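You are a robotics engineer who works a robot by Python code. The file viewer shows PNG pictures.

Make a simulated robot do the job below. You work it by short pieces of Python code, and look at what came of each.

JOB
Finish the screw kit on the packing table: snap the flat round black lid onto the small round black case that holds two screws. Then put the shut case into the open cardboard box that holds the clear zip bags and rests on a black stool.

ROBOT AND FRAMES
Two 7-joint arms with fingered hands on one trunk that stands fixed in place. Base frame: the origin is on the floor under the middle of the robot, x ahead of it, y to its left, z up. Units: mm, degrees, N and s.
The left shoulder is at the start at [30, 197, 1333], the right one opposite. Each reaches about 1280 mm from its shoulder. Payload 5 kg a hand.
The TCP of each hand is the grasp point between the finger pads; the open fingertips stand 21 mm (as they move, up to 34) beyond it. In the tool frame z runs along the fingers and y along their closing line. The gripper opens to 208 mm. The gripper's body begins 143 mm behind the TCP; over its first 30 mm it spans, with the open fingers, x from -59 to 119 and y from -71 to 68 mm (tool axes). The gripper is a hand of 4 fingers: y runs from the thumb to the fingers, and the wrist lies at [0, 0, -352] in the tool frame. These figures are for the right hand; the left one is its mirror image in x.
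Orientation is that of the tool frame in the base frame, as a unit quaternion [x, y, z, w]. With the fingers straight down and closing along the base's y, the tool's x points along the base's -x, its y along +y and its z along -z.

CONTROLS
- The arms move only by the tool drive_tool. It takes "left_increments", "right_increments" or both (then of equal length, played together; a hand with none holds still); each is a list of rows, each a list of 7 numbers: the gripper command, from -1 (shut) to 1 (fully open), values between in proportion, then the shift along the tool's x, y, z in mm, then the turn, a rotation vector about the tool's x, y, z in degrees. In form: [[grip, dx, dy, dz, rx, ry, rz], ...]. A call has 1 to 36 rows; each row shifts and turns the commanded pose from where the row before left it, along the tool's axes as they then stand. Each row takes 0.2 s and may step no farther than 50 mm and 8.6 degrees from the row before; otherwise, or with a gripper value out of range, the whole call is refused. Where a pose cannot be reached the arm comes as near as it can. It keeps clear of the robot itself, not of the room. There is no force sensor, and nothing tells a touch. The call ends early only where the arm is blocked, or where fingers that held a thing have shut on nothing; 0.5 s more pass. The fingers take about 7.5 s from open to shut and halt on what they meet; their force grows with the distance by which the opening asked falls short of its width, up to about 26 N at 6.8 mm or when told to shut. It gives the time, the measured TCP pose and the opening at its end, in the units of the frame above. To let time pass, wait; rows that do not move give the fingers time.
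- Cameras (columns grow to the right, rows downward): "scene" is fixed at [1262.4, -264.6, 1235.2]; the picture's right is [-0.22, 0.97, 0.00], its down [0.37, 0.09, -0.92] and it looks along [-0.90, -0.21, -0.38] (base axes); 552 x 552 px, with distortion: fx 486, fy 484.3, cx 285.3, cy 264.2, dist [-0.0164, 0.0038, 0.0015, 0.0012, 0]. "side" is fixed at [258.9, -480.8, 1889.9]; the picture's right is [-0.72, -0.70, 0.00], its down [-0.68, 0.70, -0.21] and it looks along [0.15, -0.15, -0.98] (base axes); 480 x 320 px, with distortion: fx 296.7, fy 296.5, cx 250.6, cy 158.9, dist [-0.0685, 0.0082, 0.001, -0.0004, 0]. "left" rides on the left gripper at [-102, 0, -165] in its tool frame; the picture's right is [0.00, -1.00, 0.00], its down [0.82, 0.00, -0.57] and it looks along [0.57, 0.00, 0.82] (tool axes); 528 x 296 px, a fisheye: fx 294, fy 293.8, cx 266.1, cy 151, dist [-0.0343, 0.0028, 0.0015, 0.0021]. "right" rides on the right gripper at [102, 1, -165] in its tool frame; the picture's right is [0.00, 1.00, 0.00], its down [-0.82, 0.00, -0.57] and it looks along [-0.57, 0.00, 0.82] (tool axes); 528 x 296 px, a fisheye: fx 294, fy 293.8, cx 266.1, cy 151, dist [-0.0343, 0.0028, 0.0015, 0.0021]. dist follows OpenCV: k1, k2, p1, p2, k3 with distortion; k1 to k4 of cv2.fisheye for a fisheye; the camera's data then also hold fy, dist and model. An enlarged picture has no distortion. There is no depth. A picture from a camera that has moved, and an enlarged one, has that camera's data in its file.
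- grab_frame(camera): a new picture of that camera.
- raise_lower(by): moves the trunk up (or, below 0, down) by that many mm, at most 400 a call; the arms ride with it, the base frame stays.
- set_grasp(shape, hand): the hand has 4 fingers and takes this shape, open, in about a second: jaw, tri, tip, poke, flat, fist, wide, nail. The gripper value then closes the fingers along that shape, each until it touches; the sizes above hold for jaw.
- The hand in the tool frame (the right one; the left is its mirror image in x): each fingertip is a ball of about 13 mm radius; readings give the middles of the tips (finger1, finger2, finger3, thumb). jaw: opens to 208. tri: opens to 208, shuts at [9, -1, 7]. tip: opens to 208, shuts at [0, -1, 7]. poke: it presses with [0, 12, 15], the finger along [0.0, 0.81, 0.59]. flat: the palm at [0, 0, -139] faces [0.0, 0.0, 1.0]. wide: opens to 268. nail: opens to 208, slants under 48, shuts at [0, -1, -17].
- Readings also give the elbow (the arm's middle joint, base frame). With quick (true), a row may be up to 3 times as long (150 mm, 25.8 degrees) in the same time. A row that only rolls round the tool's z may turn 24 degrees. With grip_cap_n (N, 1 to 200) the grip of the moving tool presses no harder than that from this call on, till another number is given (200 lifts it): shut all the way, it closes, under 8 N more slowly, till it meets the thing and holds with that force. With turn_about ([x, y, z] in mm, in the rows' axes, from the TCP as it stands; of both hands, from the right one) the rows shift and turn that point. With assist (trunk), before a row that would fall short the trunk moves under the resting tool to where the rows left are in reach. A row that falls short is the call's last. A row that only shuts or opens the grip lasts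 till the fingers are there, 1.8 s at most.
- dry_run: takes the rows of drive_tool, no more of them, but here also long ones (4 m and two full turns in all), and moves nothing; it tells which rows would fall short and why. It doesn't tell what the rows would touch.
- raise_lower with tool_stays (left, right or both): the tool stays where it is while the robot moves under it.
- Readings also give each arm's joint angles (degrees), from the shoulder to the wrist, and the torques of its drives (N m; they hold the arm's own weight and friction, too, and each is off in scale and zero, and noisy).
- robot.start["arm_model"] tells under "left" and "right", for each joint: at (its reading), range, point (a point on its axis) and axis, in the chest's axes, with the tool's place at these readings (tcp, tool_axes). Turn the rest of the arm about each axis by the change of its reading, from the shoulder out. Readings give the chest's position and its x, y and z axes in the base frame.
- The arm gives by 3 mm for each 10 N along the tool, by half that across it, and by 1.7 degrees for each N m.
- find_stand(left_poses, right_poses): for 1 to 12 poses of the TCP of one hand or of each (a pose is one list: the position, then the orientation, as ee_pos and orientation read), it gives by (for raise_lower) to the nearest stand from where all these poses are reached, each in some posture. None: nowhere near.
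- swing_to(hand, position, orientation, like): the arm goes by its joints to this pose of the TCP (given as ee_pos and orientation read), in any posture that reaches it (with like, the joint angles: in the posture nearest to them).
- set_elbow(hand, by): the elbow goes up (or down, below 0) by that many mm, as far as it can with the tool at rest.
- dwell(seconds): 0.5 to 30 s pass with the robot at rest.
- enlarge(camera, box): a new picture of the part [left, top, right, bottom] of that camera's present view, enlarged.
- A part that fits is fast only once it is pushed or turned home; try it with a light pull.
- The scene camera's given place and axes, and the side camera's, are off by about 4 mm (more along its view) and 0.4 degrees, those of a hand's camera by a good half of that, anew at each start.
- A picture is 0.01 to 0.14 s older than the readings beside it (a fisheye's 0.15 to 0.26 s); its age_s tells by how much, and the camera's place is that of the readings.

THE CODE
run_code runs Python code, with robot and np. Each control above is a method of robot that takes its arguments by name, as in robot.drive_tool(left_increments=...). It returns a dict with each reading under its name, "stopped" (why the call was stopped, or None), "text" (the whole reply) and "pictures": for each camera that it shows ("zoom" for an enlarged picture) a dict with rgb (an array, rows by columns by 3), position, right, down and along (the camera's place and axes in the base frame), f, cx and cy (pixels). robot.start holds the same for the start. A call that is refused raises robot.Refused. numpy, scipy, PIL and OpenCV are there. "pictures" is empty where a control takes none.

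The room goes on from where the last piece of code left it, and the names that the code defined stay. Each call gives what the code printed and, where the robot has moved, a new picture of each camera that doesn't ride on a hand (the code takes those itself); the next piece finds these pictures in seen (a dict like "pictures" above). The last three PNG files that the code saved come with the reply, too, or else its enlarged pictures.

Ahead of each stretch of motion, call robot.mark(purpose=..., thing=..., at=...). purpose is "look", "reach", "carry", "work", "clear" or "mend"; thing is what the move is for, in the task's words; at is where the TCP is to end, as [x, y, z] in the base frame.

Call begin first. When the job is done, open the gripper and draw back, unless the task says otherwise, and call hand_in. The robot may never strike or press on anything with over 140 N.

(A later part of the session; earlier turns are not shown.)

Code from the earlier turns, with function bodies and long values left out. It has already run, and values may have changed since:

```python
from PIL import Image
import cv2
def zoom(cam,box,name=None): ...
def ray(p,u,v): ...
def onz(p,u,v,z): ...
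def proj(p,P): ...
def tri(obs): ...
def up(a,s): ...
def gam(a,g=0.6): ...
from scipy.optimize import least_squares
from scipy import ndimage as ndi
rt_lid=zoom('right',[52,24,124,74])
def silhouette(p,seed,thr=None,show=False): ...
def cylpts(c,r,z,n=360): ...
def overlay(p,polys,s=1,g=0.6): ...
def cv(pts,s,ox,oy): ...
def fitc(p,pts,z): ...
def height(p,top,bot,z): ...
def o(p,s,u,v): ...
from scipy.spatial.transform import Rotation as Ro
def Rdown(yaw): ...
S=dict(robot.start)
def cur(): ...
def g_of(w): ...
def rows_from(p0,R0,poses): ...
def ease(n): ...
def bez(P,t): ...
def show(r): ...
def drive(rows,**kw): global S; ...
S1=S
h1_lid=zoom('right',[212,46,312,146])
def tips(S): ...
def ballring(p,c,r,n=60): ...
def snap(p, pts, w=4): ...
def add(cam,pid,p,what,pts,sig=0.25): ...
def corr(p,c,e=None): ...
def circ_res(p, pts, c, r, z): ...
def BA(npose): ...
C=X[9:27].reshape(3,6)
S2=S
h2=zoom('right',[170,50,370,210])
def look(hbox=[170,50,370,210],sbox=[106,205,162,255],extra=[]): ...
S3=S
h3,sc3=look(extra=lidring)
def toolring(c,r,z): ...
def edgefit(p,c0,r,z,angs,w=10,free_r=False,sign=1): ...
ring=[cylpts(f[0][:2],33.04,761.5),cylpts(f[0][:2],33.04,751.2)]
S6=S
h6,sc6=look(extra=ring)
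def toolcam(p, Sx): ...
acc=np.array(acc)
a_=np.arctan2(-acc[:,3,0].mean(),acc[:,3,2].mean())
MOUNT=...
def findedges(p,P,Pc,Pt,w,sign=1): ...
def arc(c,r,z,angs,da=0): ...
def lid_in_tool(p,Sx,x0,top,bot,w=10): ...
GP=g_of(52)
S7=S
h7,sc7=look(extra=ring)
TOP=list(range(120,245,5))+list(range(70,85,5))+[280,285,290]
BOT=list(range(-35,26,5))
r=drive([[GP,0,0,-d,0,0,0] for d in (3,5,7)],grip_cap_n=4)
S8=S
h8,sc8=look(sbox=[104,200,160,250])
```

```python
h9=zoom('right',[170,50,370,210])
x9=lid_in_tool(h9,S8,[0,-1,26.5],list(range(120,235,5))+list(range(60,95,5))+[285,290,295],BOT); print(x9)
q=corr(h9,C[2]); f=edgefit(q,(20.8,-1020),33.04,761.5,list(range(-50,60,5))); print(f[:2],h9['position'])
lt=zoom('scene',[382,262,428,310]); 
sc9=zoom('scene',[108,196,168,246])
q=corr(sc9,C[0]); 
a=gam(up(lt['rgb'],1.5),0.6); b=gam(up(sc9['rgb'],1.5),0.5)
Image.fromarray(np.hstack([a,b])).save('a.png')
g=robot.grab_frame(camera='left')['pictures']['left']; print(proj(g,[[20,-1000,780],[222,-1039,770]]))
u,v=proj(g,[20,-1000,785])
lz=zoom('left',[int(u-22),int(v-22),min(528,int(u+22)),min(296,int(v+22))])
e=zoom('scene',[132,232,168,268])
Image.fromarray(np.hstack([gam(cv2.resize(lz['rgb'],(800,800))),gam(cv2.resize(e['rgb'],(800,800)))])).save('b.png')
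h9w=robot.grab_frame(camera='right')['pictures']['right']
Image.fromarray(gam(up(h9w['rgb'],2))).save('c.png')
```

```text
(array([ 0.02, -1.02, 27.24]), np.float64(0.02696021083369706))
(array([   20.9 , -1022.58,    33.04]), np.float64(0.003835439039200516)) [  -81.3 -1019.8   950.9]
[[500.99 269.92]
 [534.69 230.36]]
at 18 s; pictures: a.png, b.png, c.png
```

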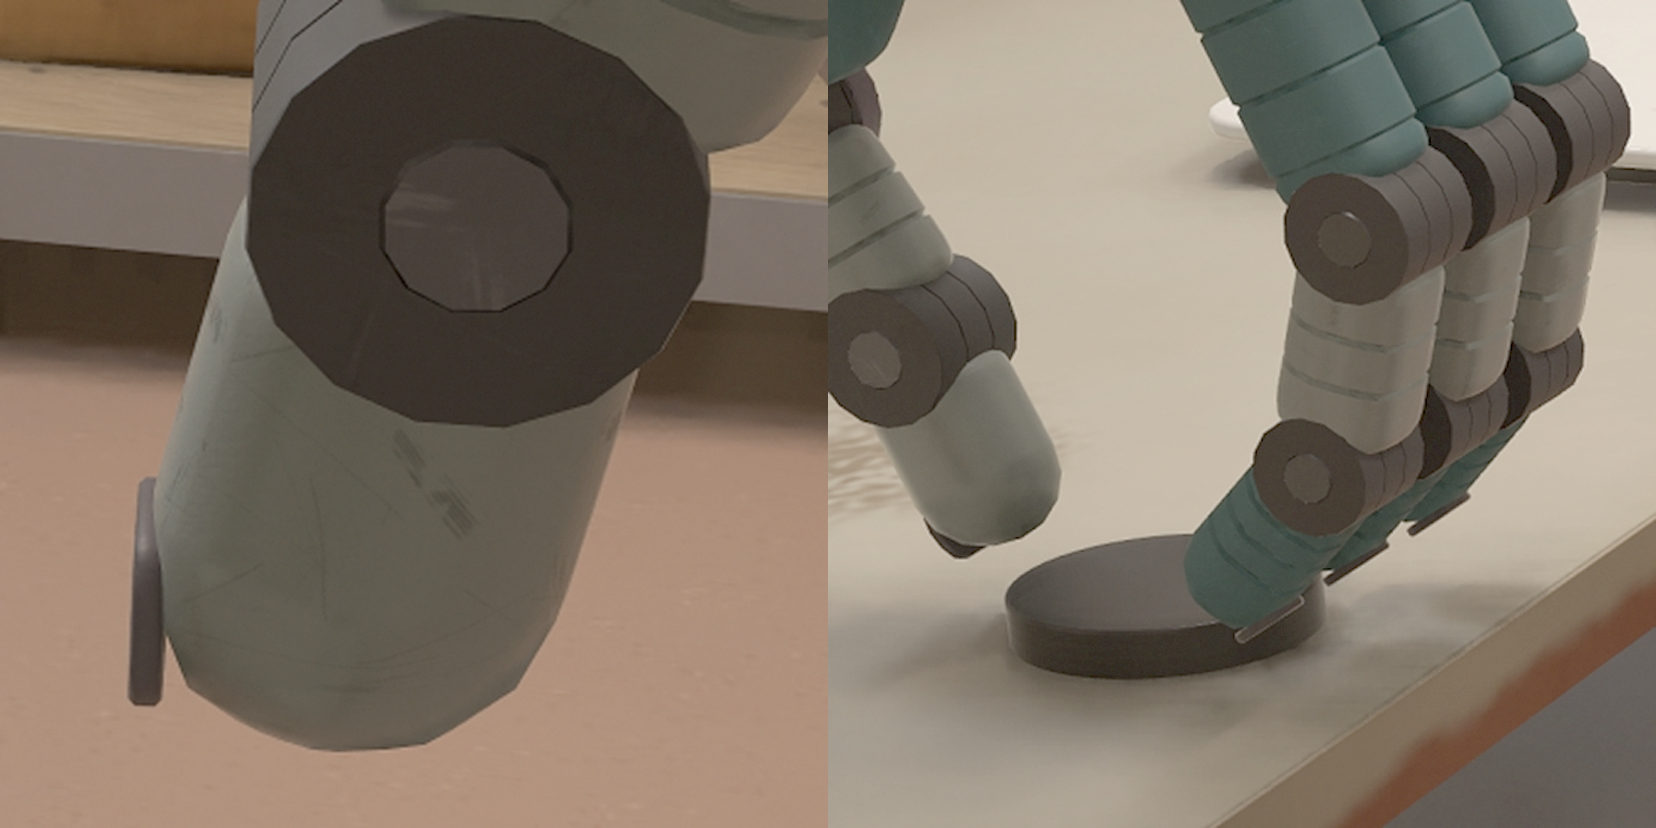

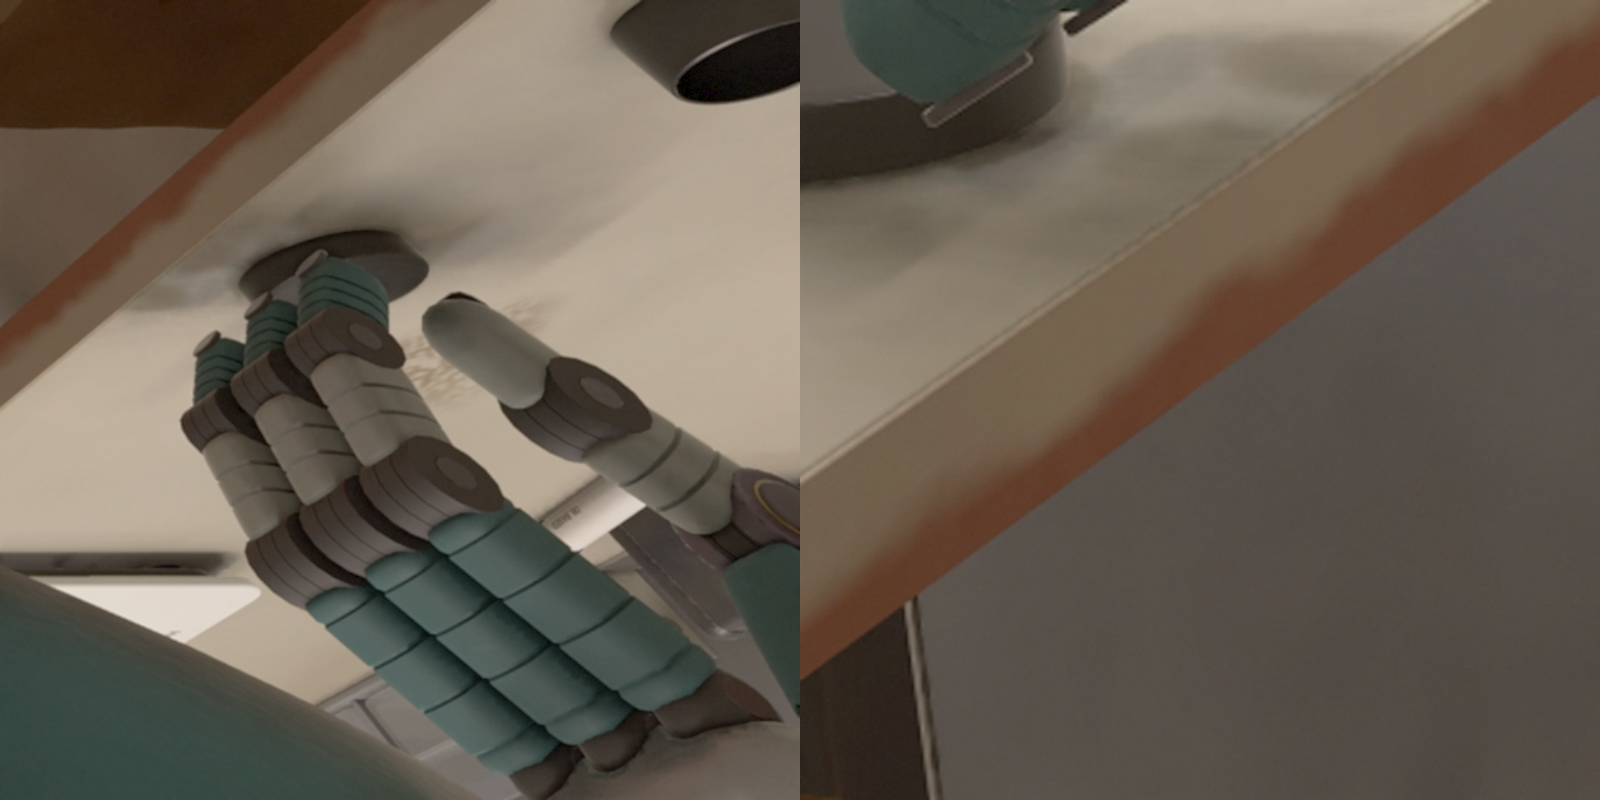

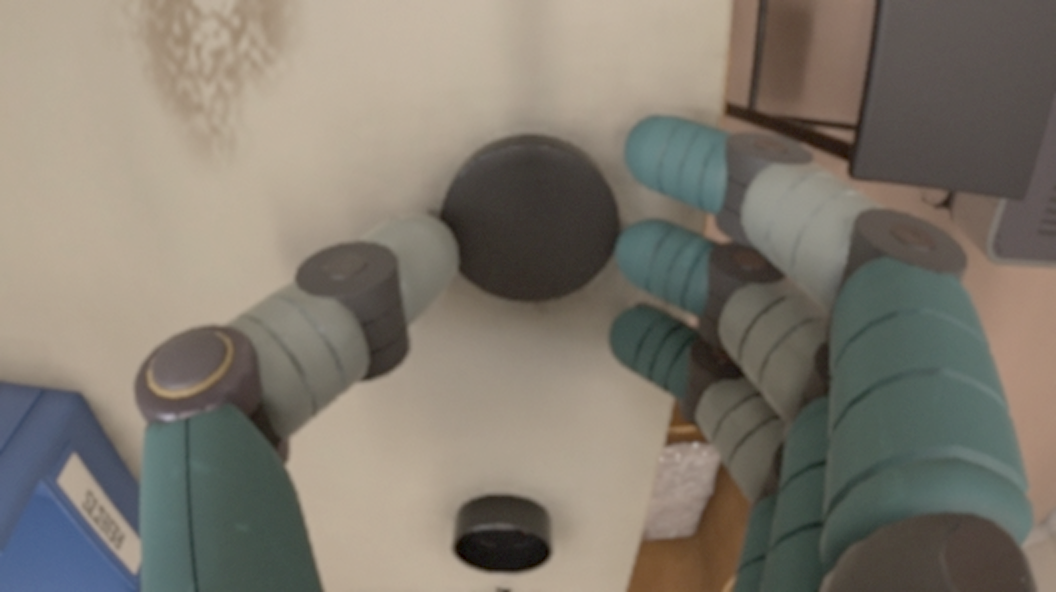

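```python
he=zoom('right',[310,20,400,296])
q=corr(h9w,C[2]); print(onz(q,[733/2,712/2,660/2,627/2],[0,220/2,450/2,590/2],751.2))
q=corr(e,C[0]); s=800/552; print(onz(q,np.array([0,340,690])/s,np.array([484,247,0])/s,751.2))
q=corr(sc9,C[0]); f=edgefit(q,(20.9,-1022.3),33.04,751.2,list(range(-30,75,5)),w=5); print('lid by scene',f[:2])
f2=edgefit(q,(20.9,-1022.3),33.04,761.5,list(range(215,300,5)),w=5); print('lid by scene',f2[:2])
line=lambda y:np.array([[x,y,751.2] for x in range(-60,260,4)])
Image.fromarray(overlay(corr(he,C[2]),[line(-950),line(-955)],2)).save('a.png')
Image.fromarray(overlay(corr(e,C[0]),[line(-950),line(-955)],2)).save('b.png')
```

```text
[[ -64.65 -953.23  751.2 ]
 [  21.53 -951.44  751.2 ]
 [ 156.2  -954.78  751.2 ]
 [ 322.1  -952.44  751.2 ]]
[[ 152.51 -951.    751.2 ]
 [  64.61 -950.79  751.2 ]
 [ -38.78 -951.15  751.2 ]]
lid by scene (array([   22.07, -1021.22,    33.04]), np.float64(0.03345641695457304))
lid by scene (array([   20.79, -1021.82,    33.04]), np.float64(0.01890359299349606))
at 18 s; pictures: a.png, b.png
```

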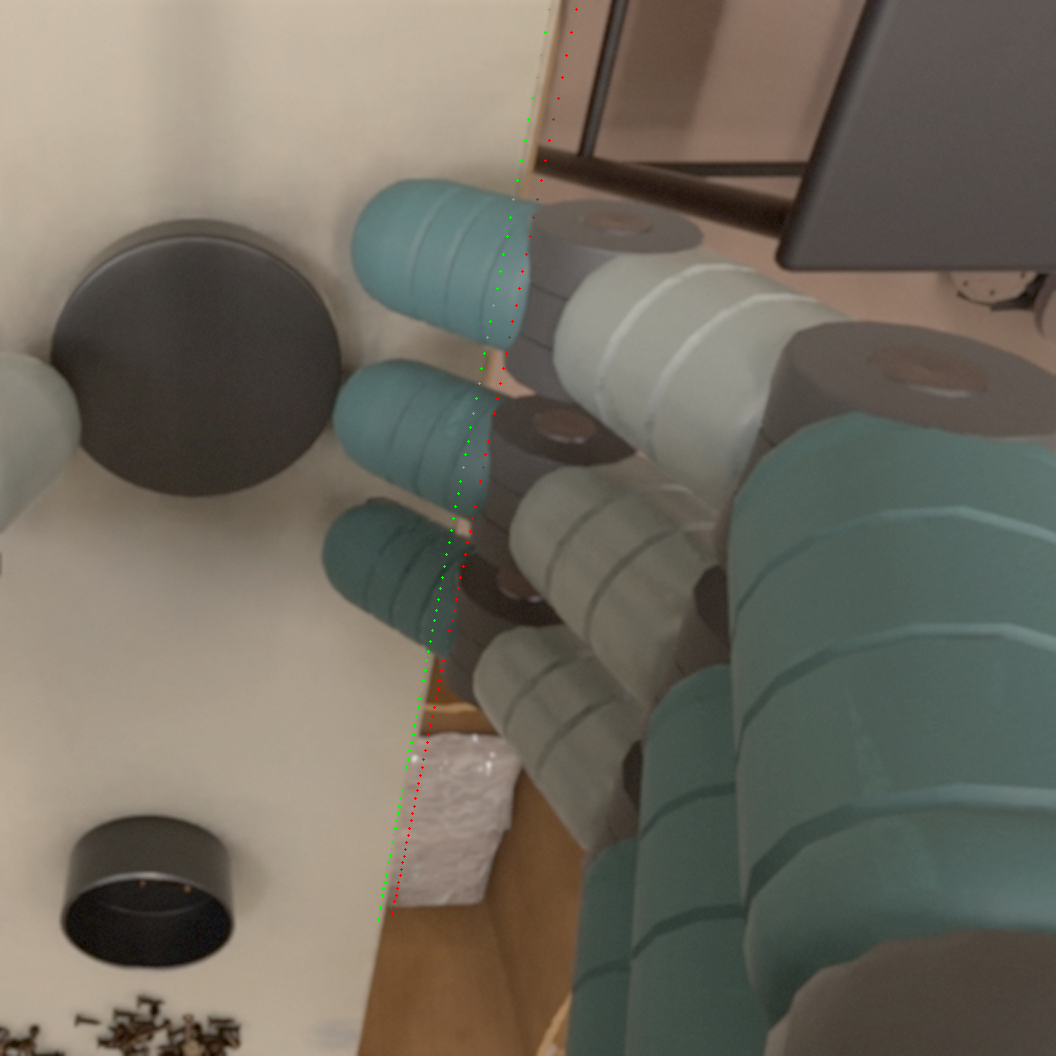

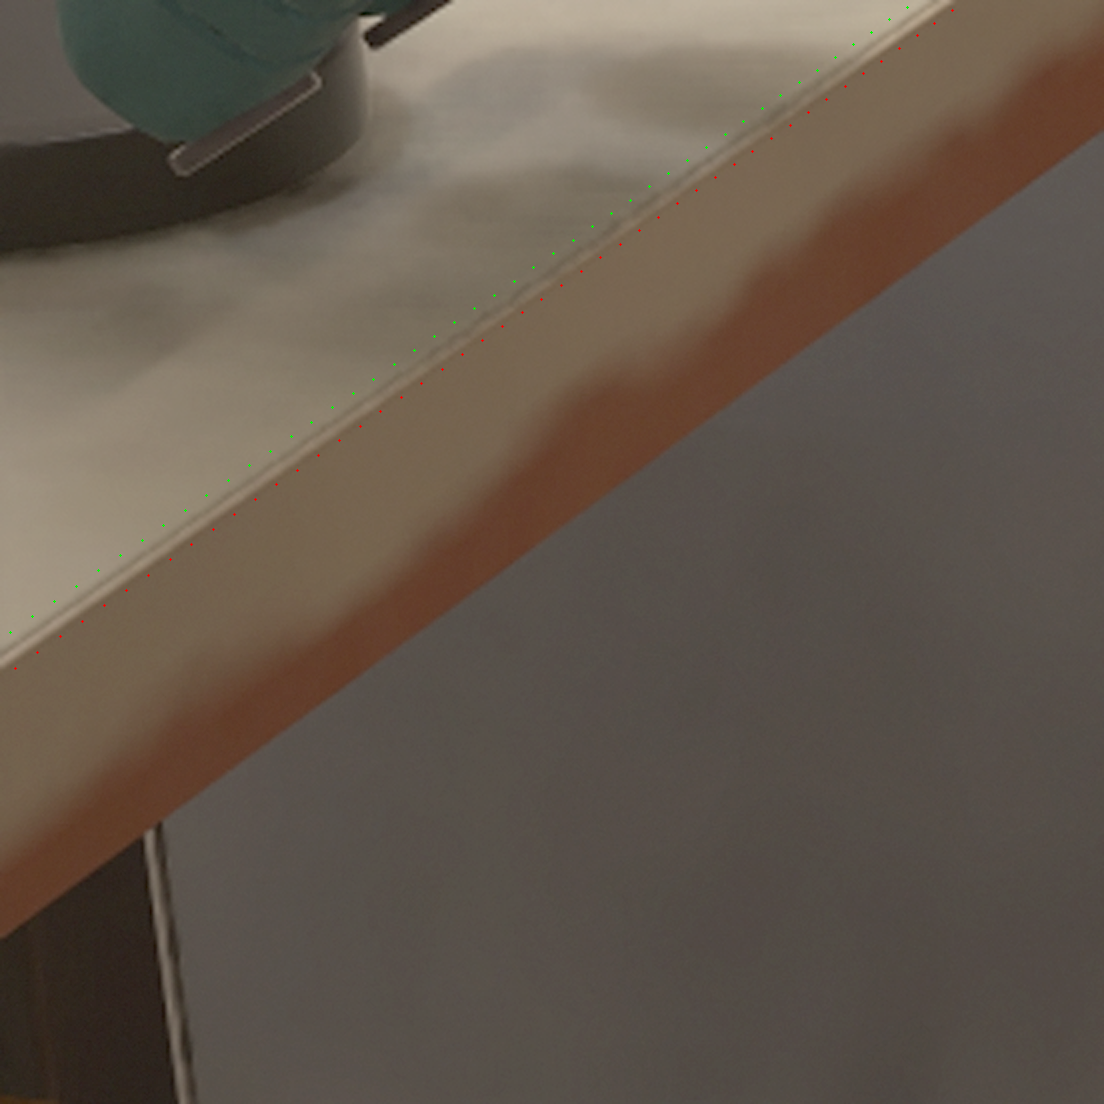

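```python
def Rt(al,yaw=0): return Ro.from_euler('z',yaw,degrees=True)*Ro.from_euler('x',-al,degrees=True)*Rdown(0)
print(Rt(10).apply([0,1,0]))
CMD=[np.array([20.9,-1021.3,788.0]),Rdown(0)]
def go(poses,dry=False,**kw):
    rows=rows_from(CMD[0],CMD[1],poses)
    t=robot.dry_run(right_increments=rows)['text']
    if dry or not t.startswith('every row'): print(t); return None
    r=drive(rows,**kw)
    if r['stopped']: CMD[0],CMD[1]=cur()
    else: CMD[0],CMD[1]=np.array(poses[-1][0],float),poses[-1][1]
    print('cmd',CMD[0]); return r
G73=g_of(73); TH=np.array([0,-51.5,6])
def bythumb(y,z,al,x=20.9): return (np.array([x,y,z])-Rt(al).apply(TH),Rt(al),G73)
poses=[([20.9,-1021.3-0.3*i,788-i*1.0],Rdown(0),G73) for i in range(1,6)]
poses+=[bythumb(-1074.3,773,0),bythumb(-1074,770,0),bythumb(-1070,769.6,0),bythumb(-1063,769.6,0),bythumb(-1054,769.6,0),bythumb(-1045,769.6,0),
        bythumb(-1036,769.4,1.5),bythumb(-1028,769.1,4),bythumb(-1022,768.8,6.8),bythumb(-1017.5,768.5,9),bythumb(-1015.4,768.3,10.3)]
robot.mark(purpose='mend',thing='flat round black lid',at=[float(v) for v in poses[-1][0]])
r=go(poses,grip_cap_n=10)
if r:
    S10=S
    h10,sc10=look(sbox=[120,207,176,257],extra=[line(-951.3)])
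```

```text
[ 0.    0.98 -0.17]
stopped None
clock 22.1
right_ee_pos [22.5, -962.5, 765.2]
right_orientation [0.001, 0.996, -0.093, 0.001]
right_width 73.0
right_fingertips [[37.2, 49.0, 8.3], [-0.1, 49.5, 8.1], [-36.6, 48.3, 7.9], [0.5, -50.7, 5.5]]
right_joint angles [101.8, 47.3, 16.8, 86.3, -32.8, 19.1, -155.1]
right_joint torques [2.21, -50.3, 3.37, -7.91, -0.42, -0.68, 0.41]
chest position [2.6, -5.3, 1331.3]
cmd [  20.9  -963.66  764.99]
at 22 s; pictures: scene, side, a.png, b.png
```

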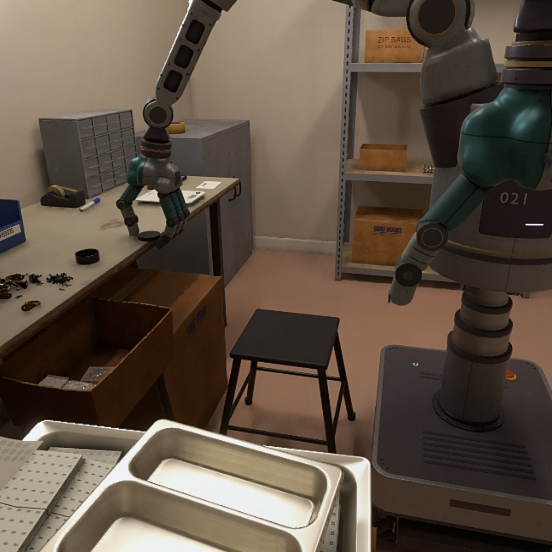

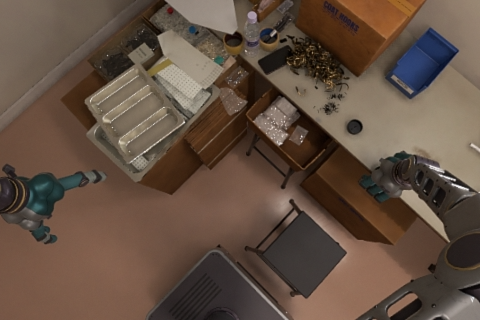

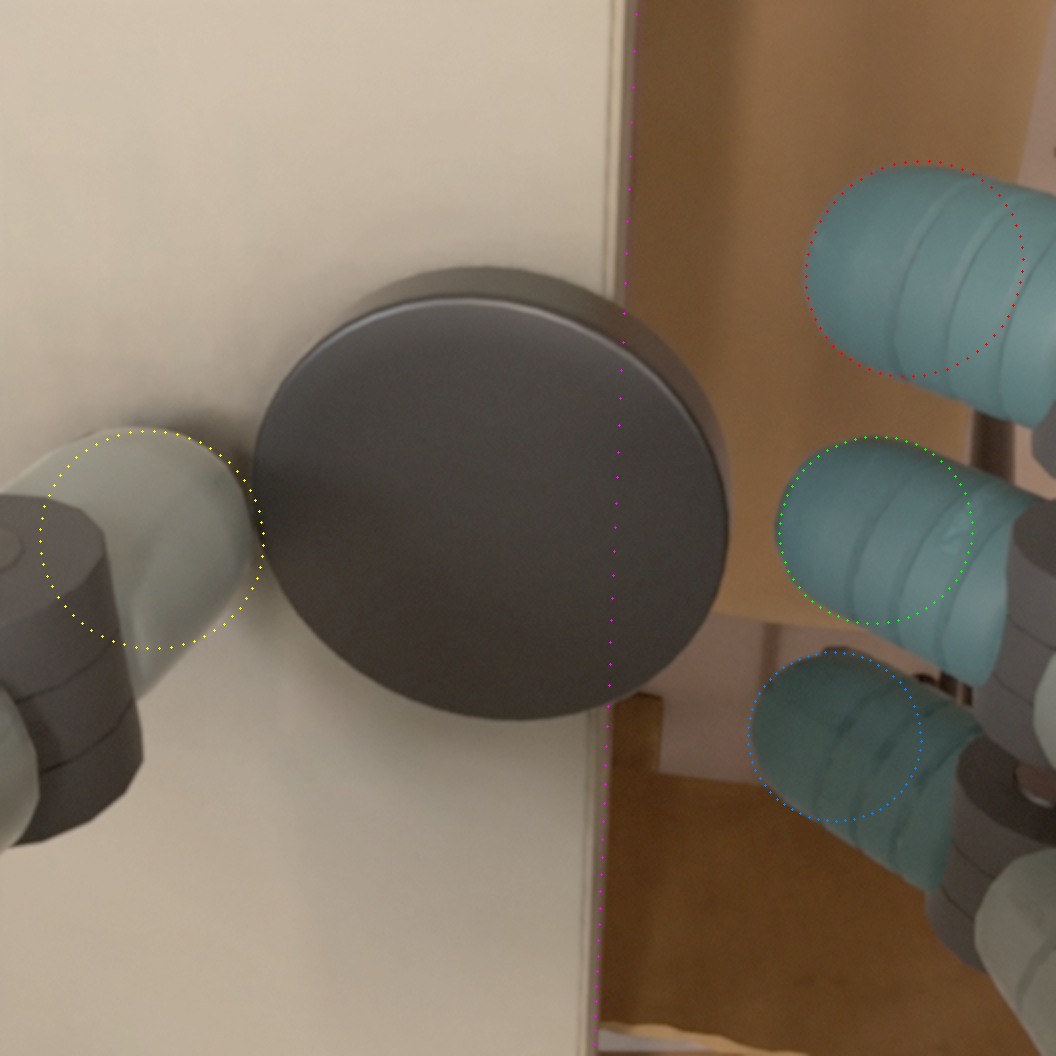

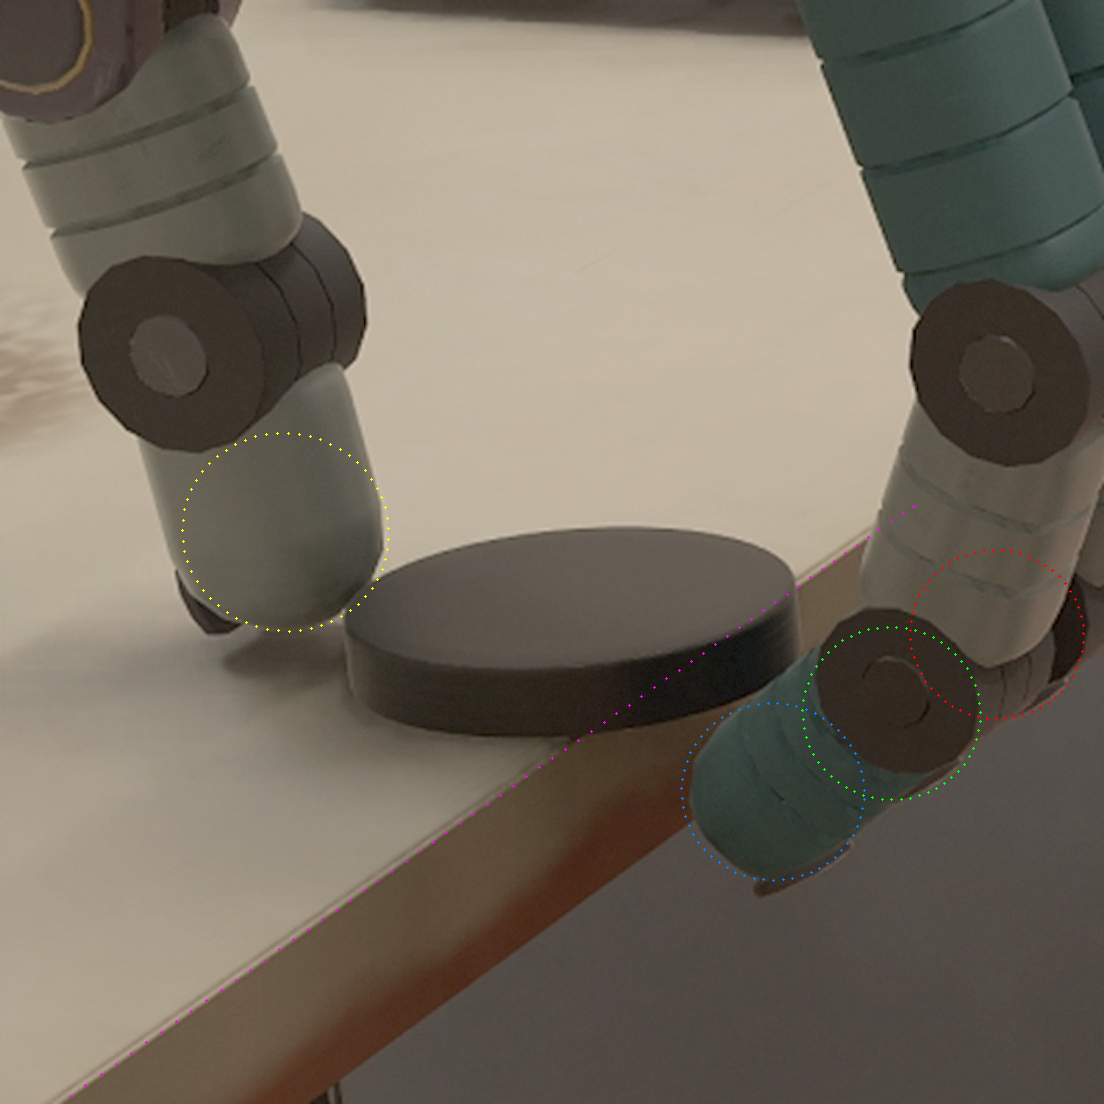

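```python
def inframe(q,c,R):
    q=dict(q); Ri=R.inv(); q['position']=Ri.apply(q['position']-c)
    for k in ('right','down','along'): q[k]=Ri.apply(q[k])
    return q
def Rl(x): return Ro.from_rotvec([x[3],x[4],0],degrees=True)
def lid5(p,Sx,x0,top,bot,ws=(12,5,3),prior=None):
    # lid frame: origin at top centre, z down; x = centre (tool), tilt about tool x, y
    q=toolcam(p,Sx); x=np.array(x0,float); O=np.zeros(3)
    for ww in ws:
        ql=inframe(q,x[:3],Rl(x))
        pt=findedges(ql,arc(O,33.04,0,top),O,arc(O,33.04,0,top,.2),ww)
        pb=findedges(ql,arc(O,33.04,10.3,bot),O+[0,0,10.3],arc(O,33.04,10.3,bot,.2),min(ww,6))
        def res(x):
            ql=inframe(q,x[:3],Rl(x)); r=np.r_[circ_res(ql,pt,O[:2],33.04,0),circ_res(ql,pb,O[:2],33.04,10.3)]
            return r if prior is None else np.r_[r,np.repeat((x[3:]-prior)*0.2,10)]
        f=least_squares(res,x,loss='cauchy',f_scale=0.1 if ww<6 else 0.5); x=f.x
    return x,np.median(np.abs(f.fun))
def lidrings(x): return [x[:3]+Rl(x).apply(cylpts((0,0),33.04,z)) for z in (0,10.3)]
for pr in (None,np.array([-10.4,0])):
    x10,e_=lid5(h10,S10,[-1.5,-3.5,5,-10.3,0],list(range(105,250,4))+list(range(280,300,4)),range(-25,60,4),prior=pr); print(x10,e_)
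    print(Rl(x10).inv().apply(np.array([[37,49.5,8],[0,49.5,8],[-37,49.5,8],[0,-51.5,6]])-x10[:3]))
print('check on level pic',lid5(h6,S6,[0,-1.2,13.7,0,0],range(80,290,4),range(-35,36,4)))
Image.fromarray(overlay(toolcam(h10,S10),lidrings(x10),2)).save('a.png')
ql=inframe(toolcam(h10,S10),x10[:3],Rl(x10)); print('edge in lid frame',onz(ql,np.array([626,615,600,588])/2,np.array([0,270,730,1040])/2,10.3))
q=corr(sc10,C[0]); print(edgefit(q,(22.4,-968),33.04,761.5,list(range(170,290,5)),w=8)[:2],edgefit(q,(22.4,-968),33.04,751.2,list(range(-40,25,5)),w=8)[:2])
```

```text
[-4.54 -2.79 11.75 -8.12  3.52] 0.06498571480499371
[[ 41.46  52.11   6.22]
 [  4.53  52.27   3.95]
 [-32.4   52.43   1.69]
 [  5.09 -47.43 -12.28]]
[ -3.09  -3.65  10.17 -10.41   3.28] 0.05458689330064844
[[ 39.87  52.46   9.75]
 [  2.93  52.65   7.65]
 [-34.01  52.84   5.55]
 [  3.57 -46.32 -12.56]]
check on level pic (array([ 0.13, -1.18, 13.54,  0.29,  0.3 ]), np.float64(0.022445826197517275))
edge in lid frame [[  70.     16.17   10.3 ]
 [  37.35   16.3    10.3 ]
 [ -41.82   17.21   10.3 ]
 [-124.35   17.79   10.3 ]]
(array([  19.65, -967.91,   33.04]), np.float64(0.03563782852302108)) (array([  20.83, -967.24,   33.04]), np.float64(0.024021555876870118))
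at 22 s; pictures: a.png
```

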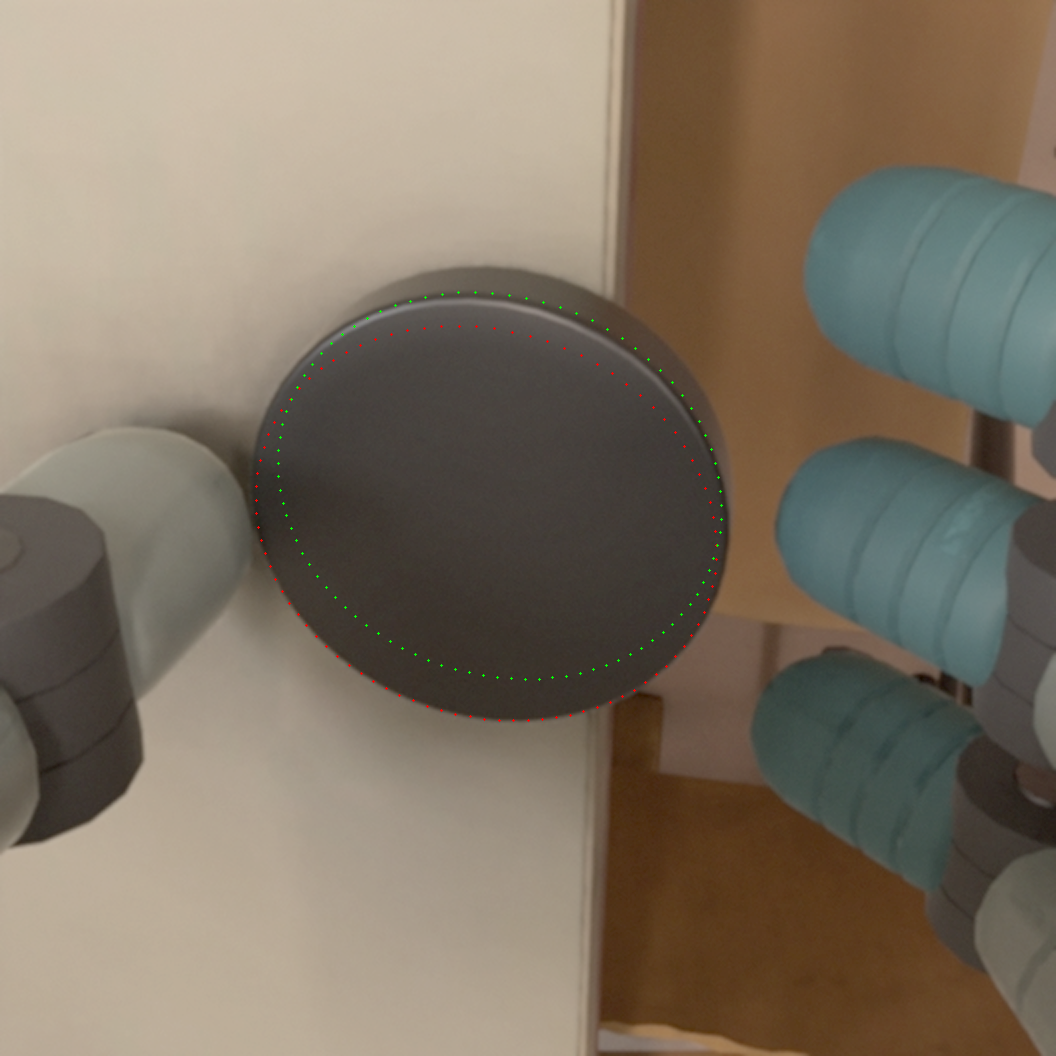

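```python
for pr in (None,np.array([-10.4,0])):
    x10,e_=lid5(h10,S10,[2.5,-3.3,5,-10.3,0],list(range(105,250,4))+list(range(280,300,4)),range(-25,40,4),ws=(8,4,3),prior=pr); print(x10,e_)
    print(Rl(x10).inv().apply(np.array([[37,49.5,8],[0,49.5,8],[-37,49.5,8],[0,-51.5,6]])-x10[:3]))
Image.fromarray(overlay(toolcam(h10,S10),lidrings(x10),2)).save('a.png')
ql=inframe(toolcam(h10,S10),x10[:3],Rl(x10)); print('edge in lid frame',onz(ql,np.array([626,615,600,588])/2,np.array([0,270,730,1040])/2,10.3))
```

```text
[  2.09  -3.19   5.54 -10.34  -0.19] 0.029080678865956375
[[ 34.93  51.41  11.76]
 [ -2.07  51.39  11.88]
 [-39.07  51.38  12.01]
 [ -2.1  -47.61  -8.21]]
[  2.12  -3.21   5.46 -10.38  -0.08] 0.024799858759253945
[[ 34.89  51.39  11.95]
 [ -2.11  51.39  12.  ]
 [-39.11  51.38  12.05]
 [ -2.12 -47.6   -8.17]]
edge in lid frame [[  65.27   15.31   10.3 ]
 [  33.46   15.46   10.3 ]
 [ -40.93   16.41   10.3 ]
 [-114.57   16.99   10.3 ]]
at 22 s; pictures: a.png
```

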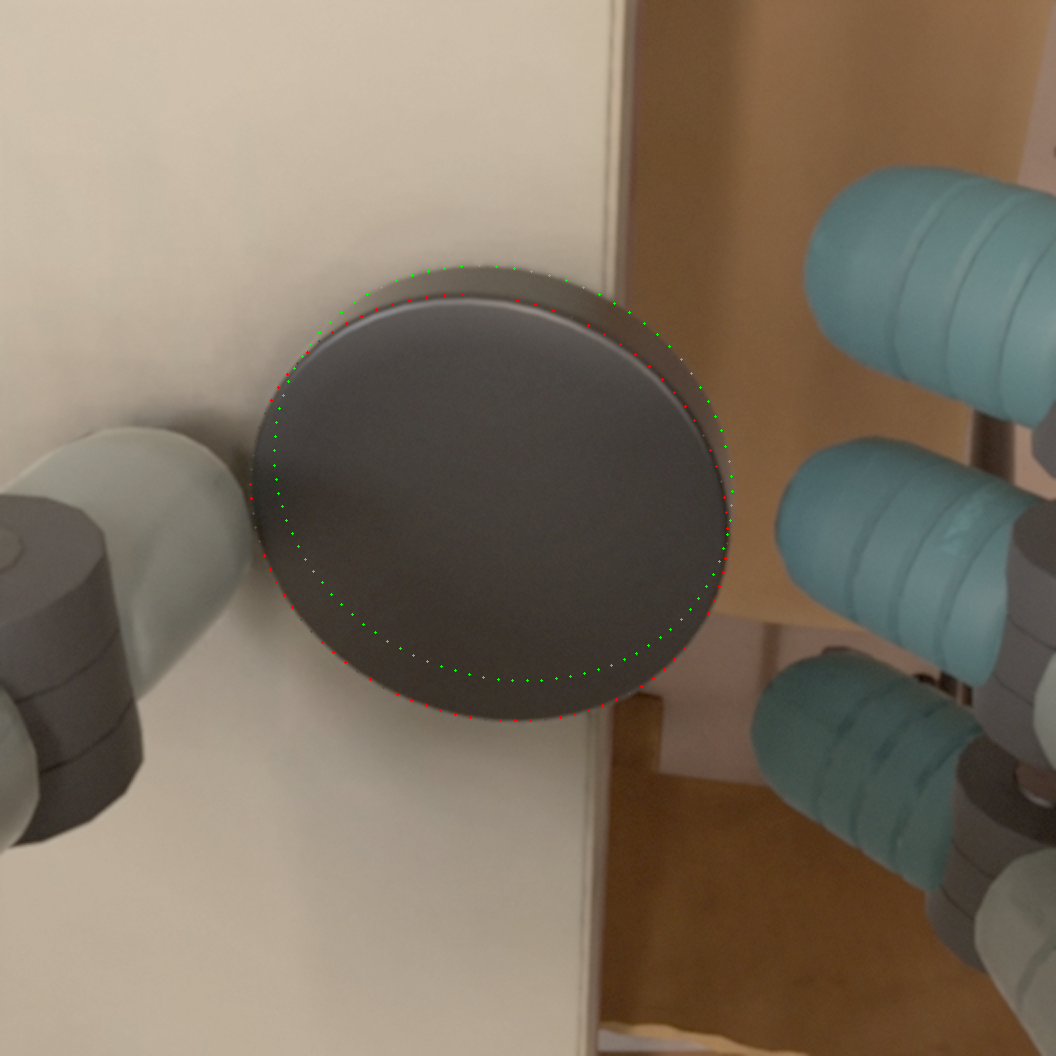

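```python
pp,RRr,_=bythumb(-1013.6,766.5,9.7,x=19.0)
robot.mark(purpose='reach',thing='flat round black lid',at=[float(v) for v in pp])
r=go([(pp,RRr,-1),(pp,RRr,-1),(pp,RRr,-1),(pp,RRr,-1)],grip_cap_n=4)
S11=S
h11,sc11=look(sbox=[120,207,176,257],extra=[line(-951.3)])
TOP=list(range(160,240,4))+list(range(284,300,4)); BOT=list(range(-25,0,3))
x11,e_=lid5(h11,S11,[0.2,-0.5,3.8,-9.7,0],TOP,BOT,ws=(10,4,3),prior=np.array([-9.7,0])); print(x11,e_)
print(Rl(x11).inv().apply(np.array(S['right_fingertips'])-x11[:3]))
Image.fromarray(overlay(toolcam(h11,S11),lidrings(x11),2)).save('a.png')
```

```text
stopped None
clock 23.4
right_ee_pos [20.7, -962.1, 764.4]
right_orientation [0.001, 0.996, -0.087, -0.002]
right_width 56.7
right_fingertips [[36.6, 34.3, 7.9], [0.2, 47.7, 8.0], [-37.5, 32.4, 7.5], [-0.3, -46.9, 6.0]]
right_joint angles [102.0, 47.5, 17.1, 85.9, -32.7, 20.0, -155.5]
right_joint torques [1.87, -51.14, 3.27, -7.95, -0.52, -0.62, 0.38]
chest position [2.6, -5.2, 1331.3]
cmd [  19.   -961.83  763.74]
[ 1.1   0.66  4.09 -9.72 -0.02] 0.0040077913649341655
[[ 35.51  32.51   9.43]
 [ -0.89  45.7   11.8 ]
 [-38.59  30.7    8.74]
 [ -1.4  -47.2   -6.14]]
at 23 s; pictures: scene, side, b.png, a.png
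```

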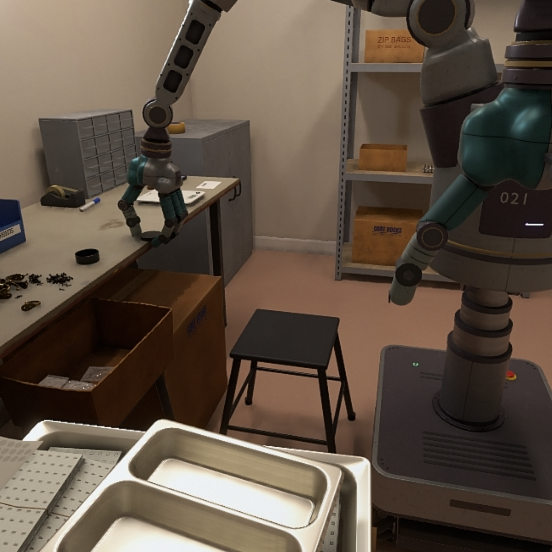

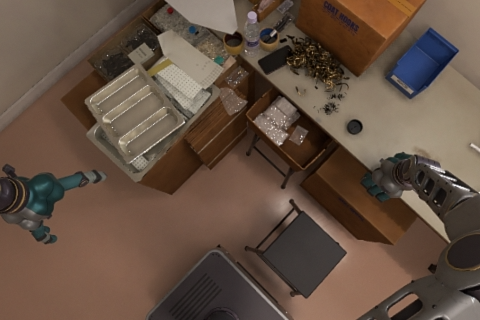

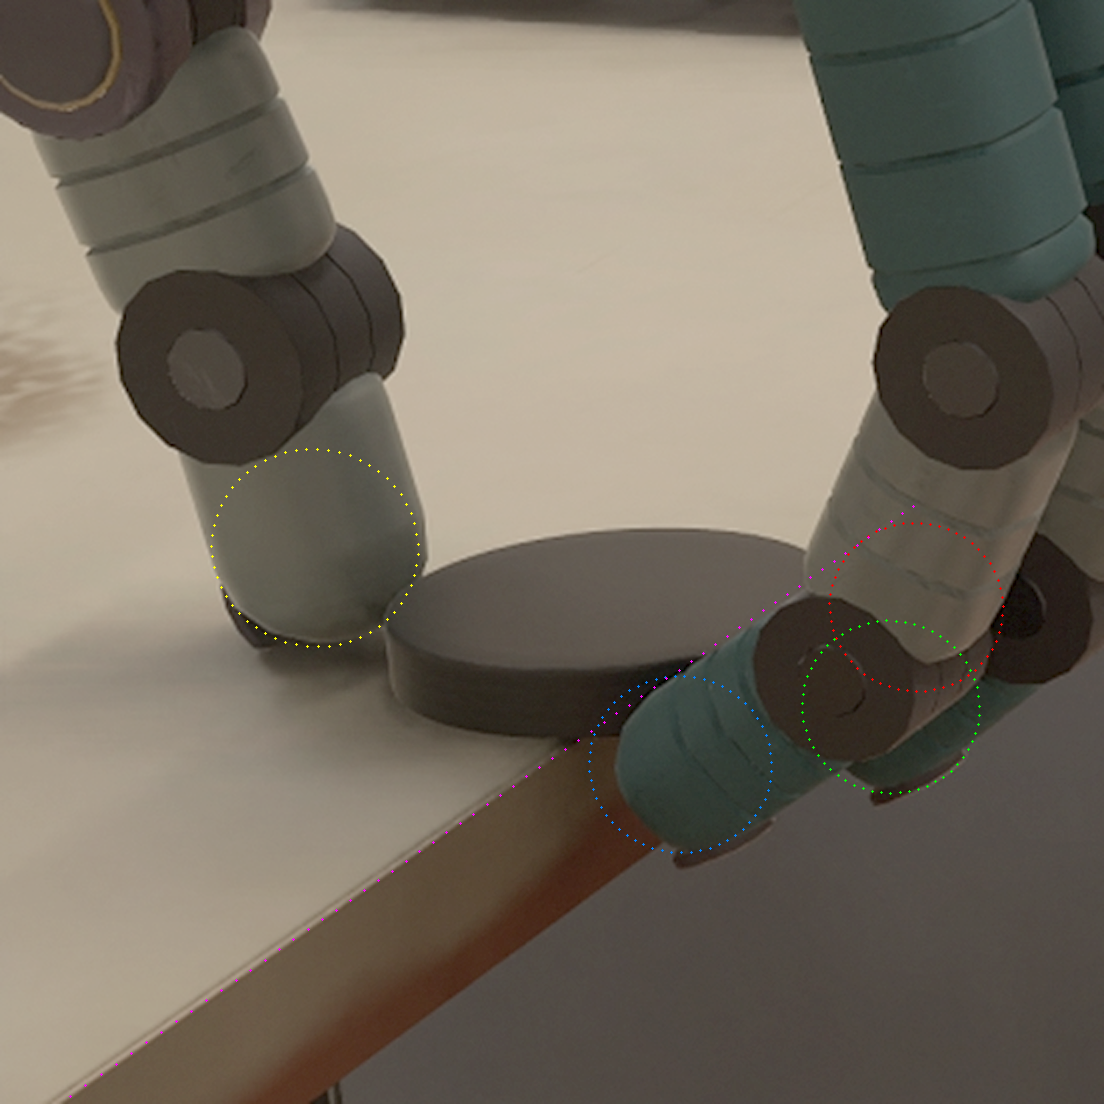

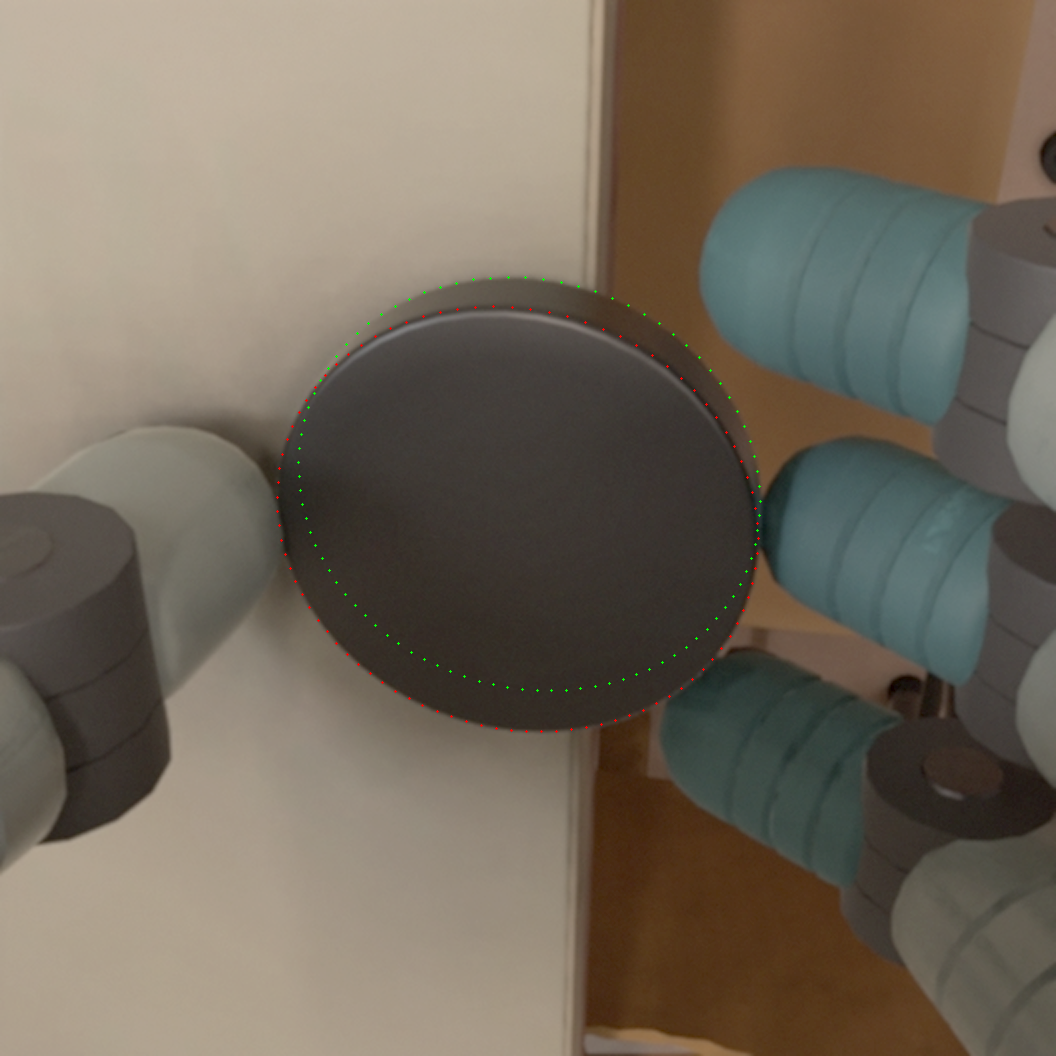

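```python
h12=zoom('right',[170,50,370,210]); sc12=zoom('scene',[120,207,176,257])
TOP=list(range(160,240,4))+list(range(284,300,4)); BOT=list(range(-25,10,3))
x12,e_=lid5(h12,S11,x11,TOP,BOT,ws=(10,4,3),prior=np.array([-9.7,0])); print(x12,e_)
Image.fromarray(overlay(toolcam(h12,S11),lidrings(x12),2)).save('a.png'); Image.fromarray(gam(up(sc12['rgb'],2))).save('b.png')
q=corr(sc12,C[0]); print(edgefit(q,(18,-962),33.04,761.5,list(range(170,240,5)),w=8)[:2],edgefit(q,(18,-962),33.04,751.2,list(range(-40,20,5)),w=8)[:2])
print('lid by cmd',CMD[0]+CMD[1].apply(x12[:3]))
print(robot.dry_run(right_increments=rows_from(CMD[0],CMD[1],[([30,-975,800],CMD[1],-1),([150,-1000,810],CMD[1],-1),([223,-1039,800],CMD[1],-1),([223,-1039,783],CMD[1],-1)]))['text'])
```

```text
[ 1.1   0.66  4.09 -9.73 -0.02] 0.005356391941971718
(array([  18.75, -961.77,   33.04]), np.float64(0.01869153856743761)) (array([  19.94, -960.73,   33.04]), np.float64(0.02803425732442108))
lid by cmd [  17.9  -961.87  759.59]
every row is in reach
right fingertips at the last pose, as now bent (base frame): [[187.0, -1007.0, 769.0], [224.0, -994.0, 766.0], [261.0, -1008.0, 769.0], [224.0, -1086.0, 784.0]]
at 23 s; pictures: scene, side, a.png, b.png
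```

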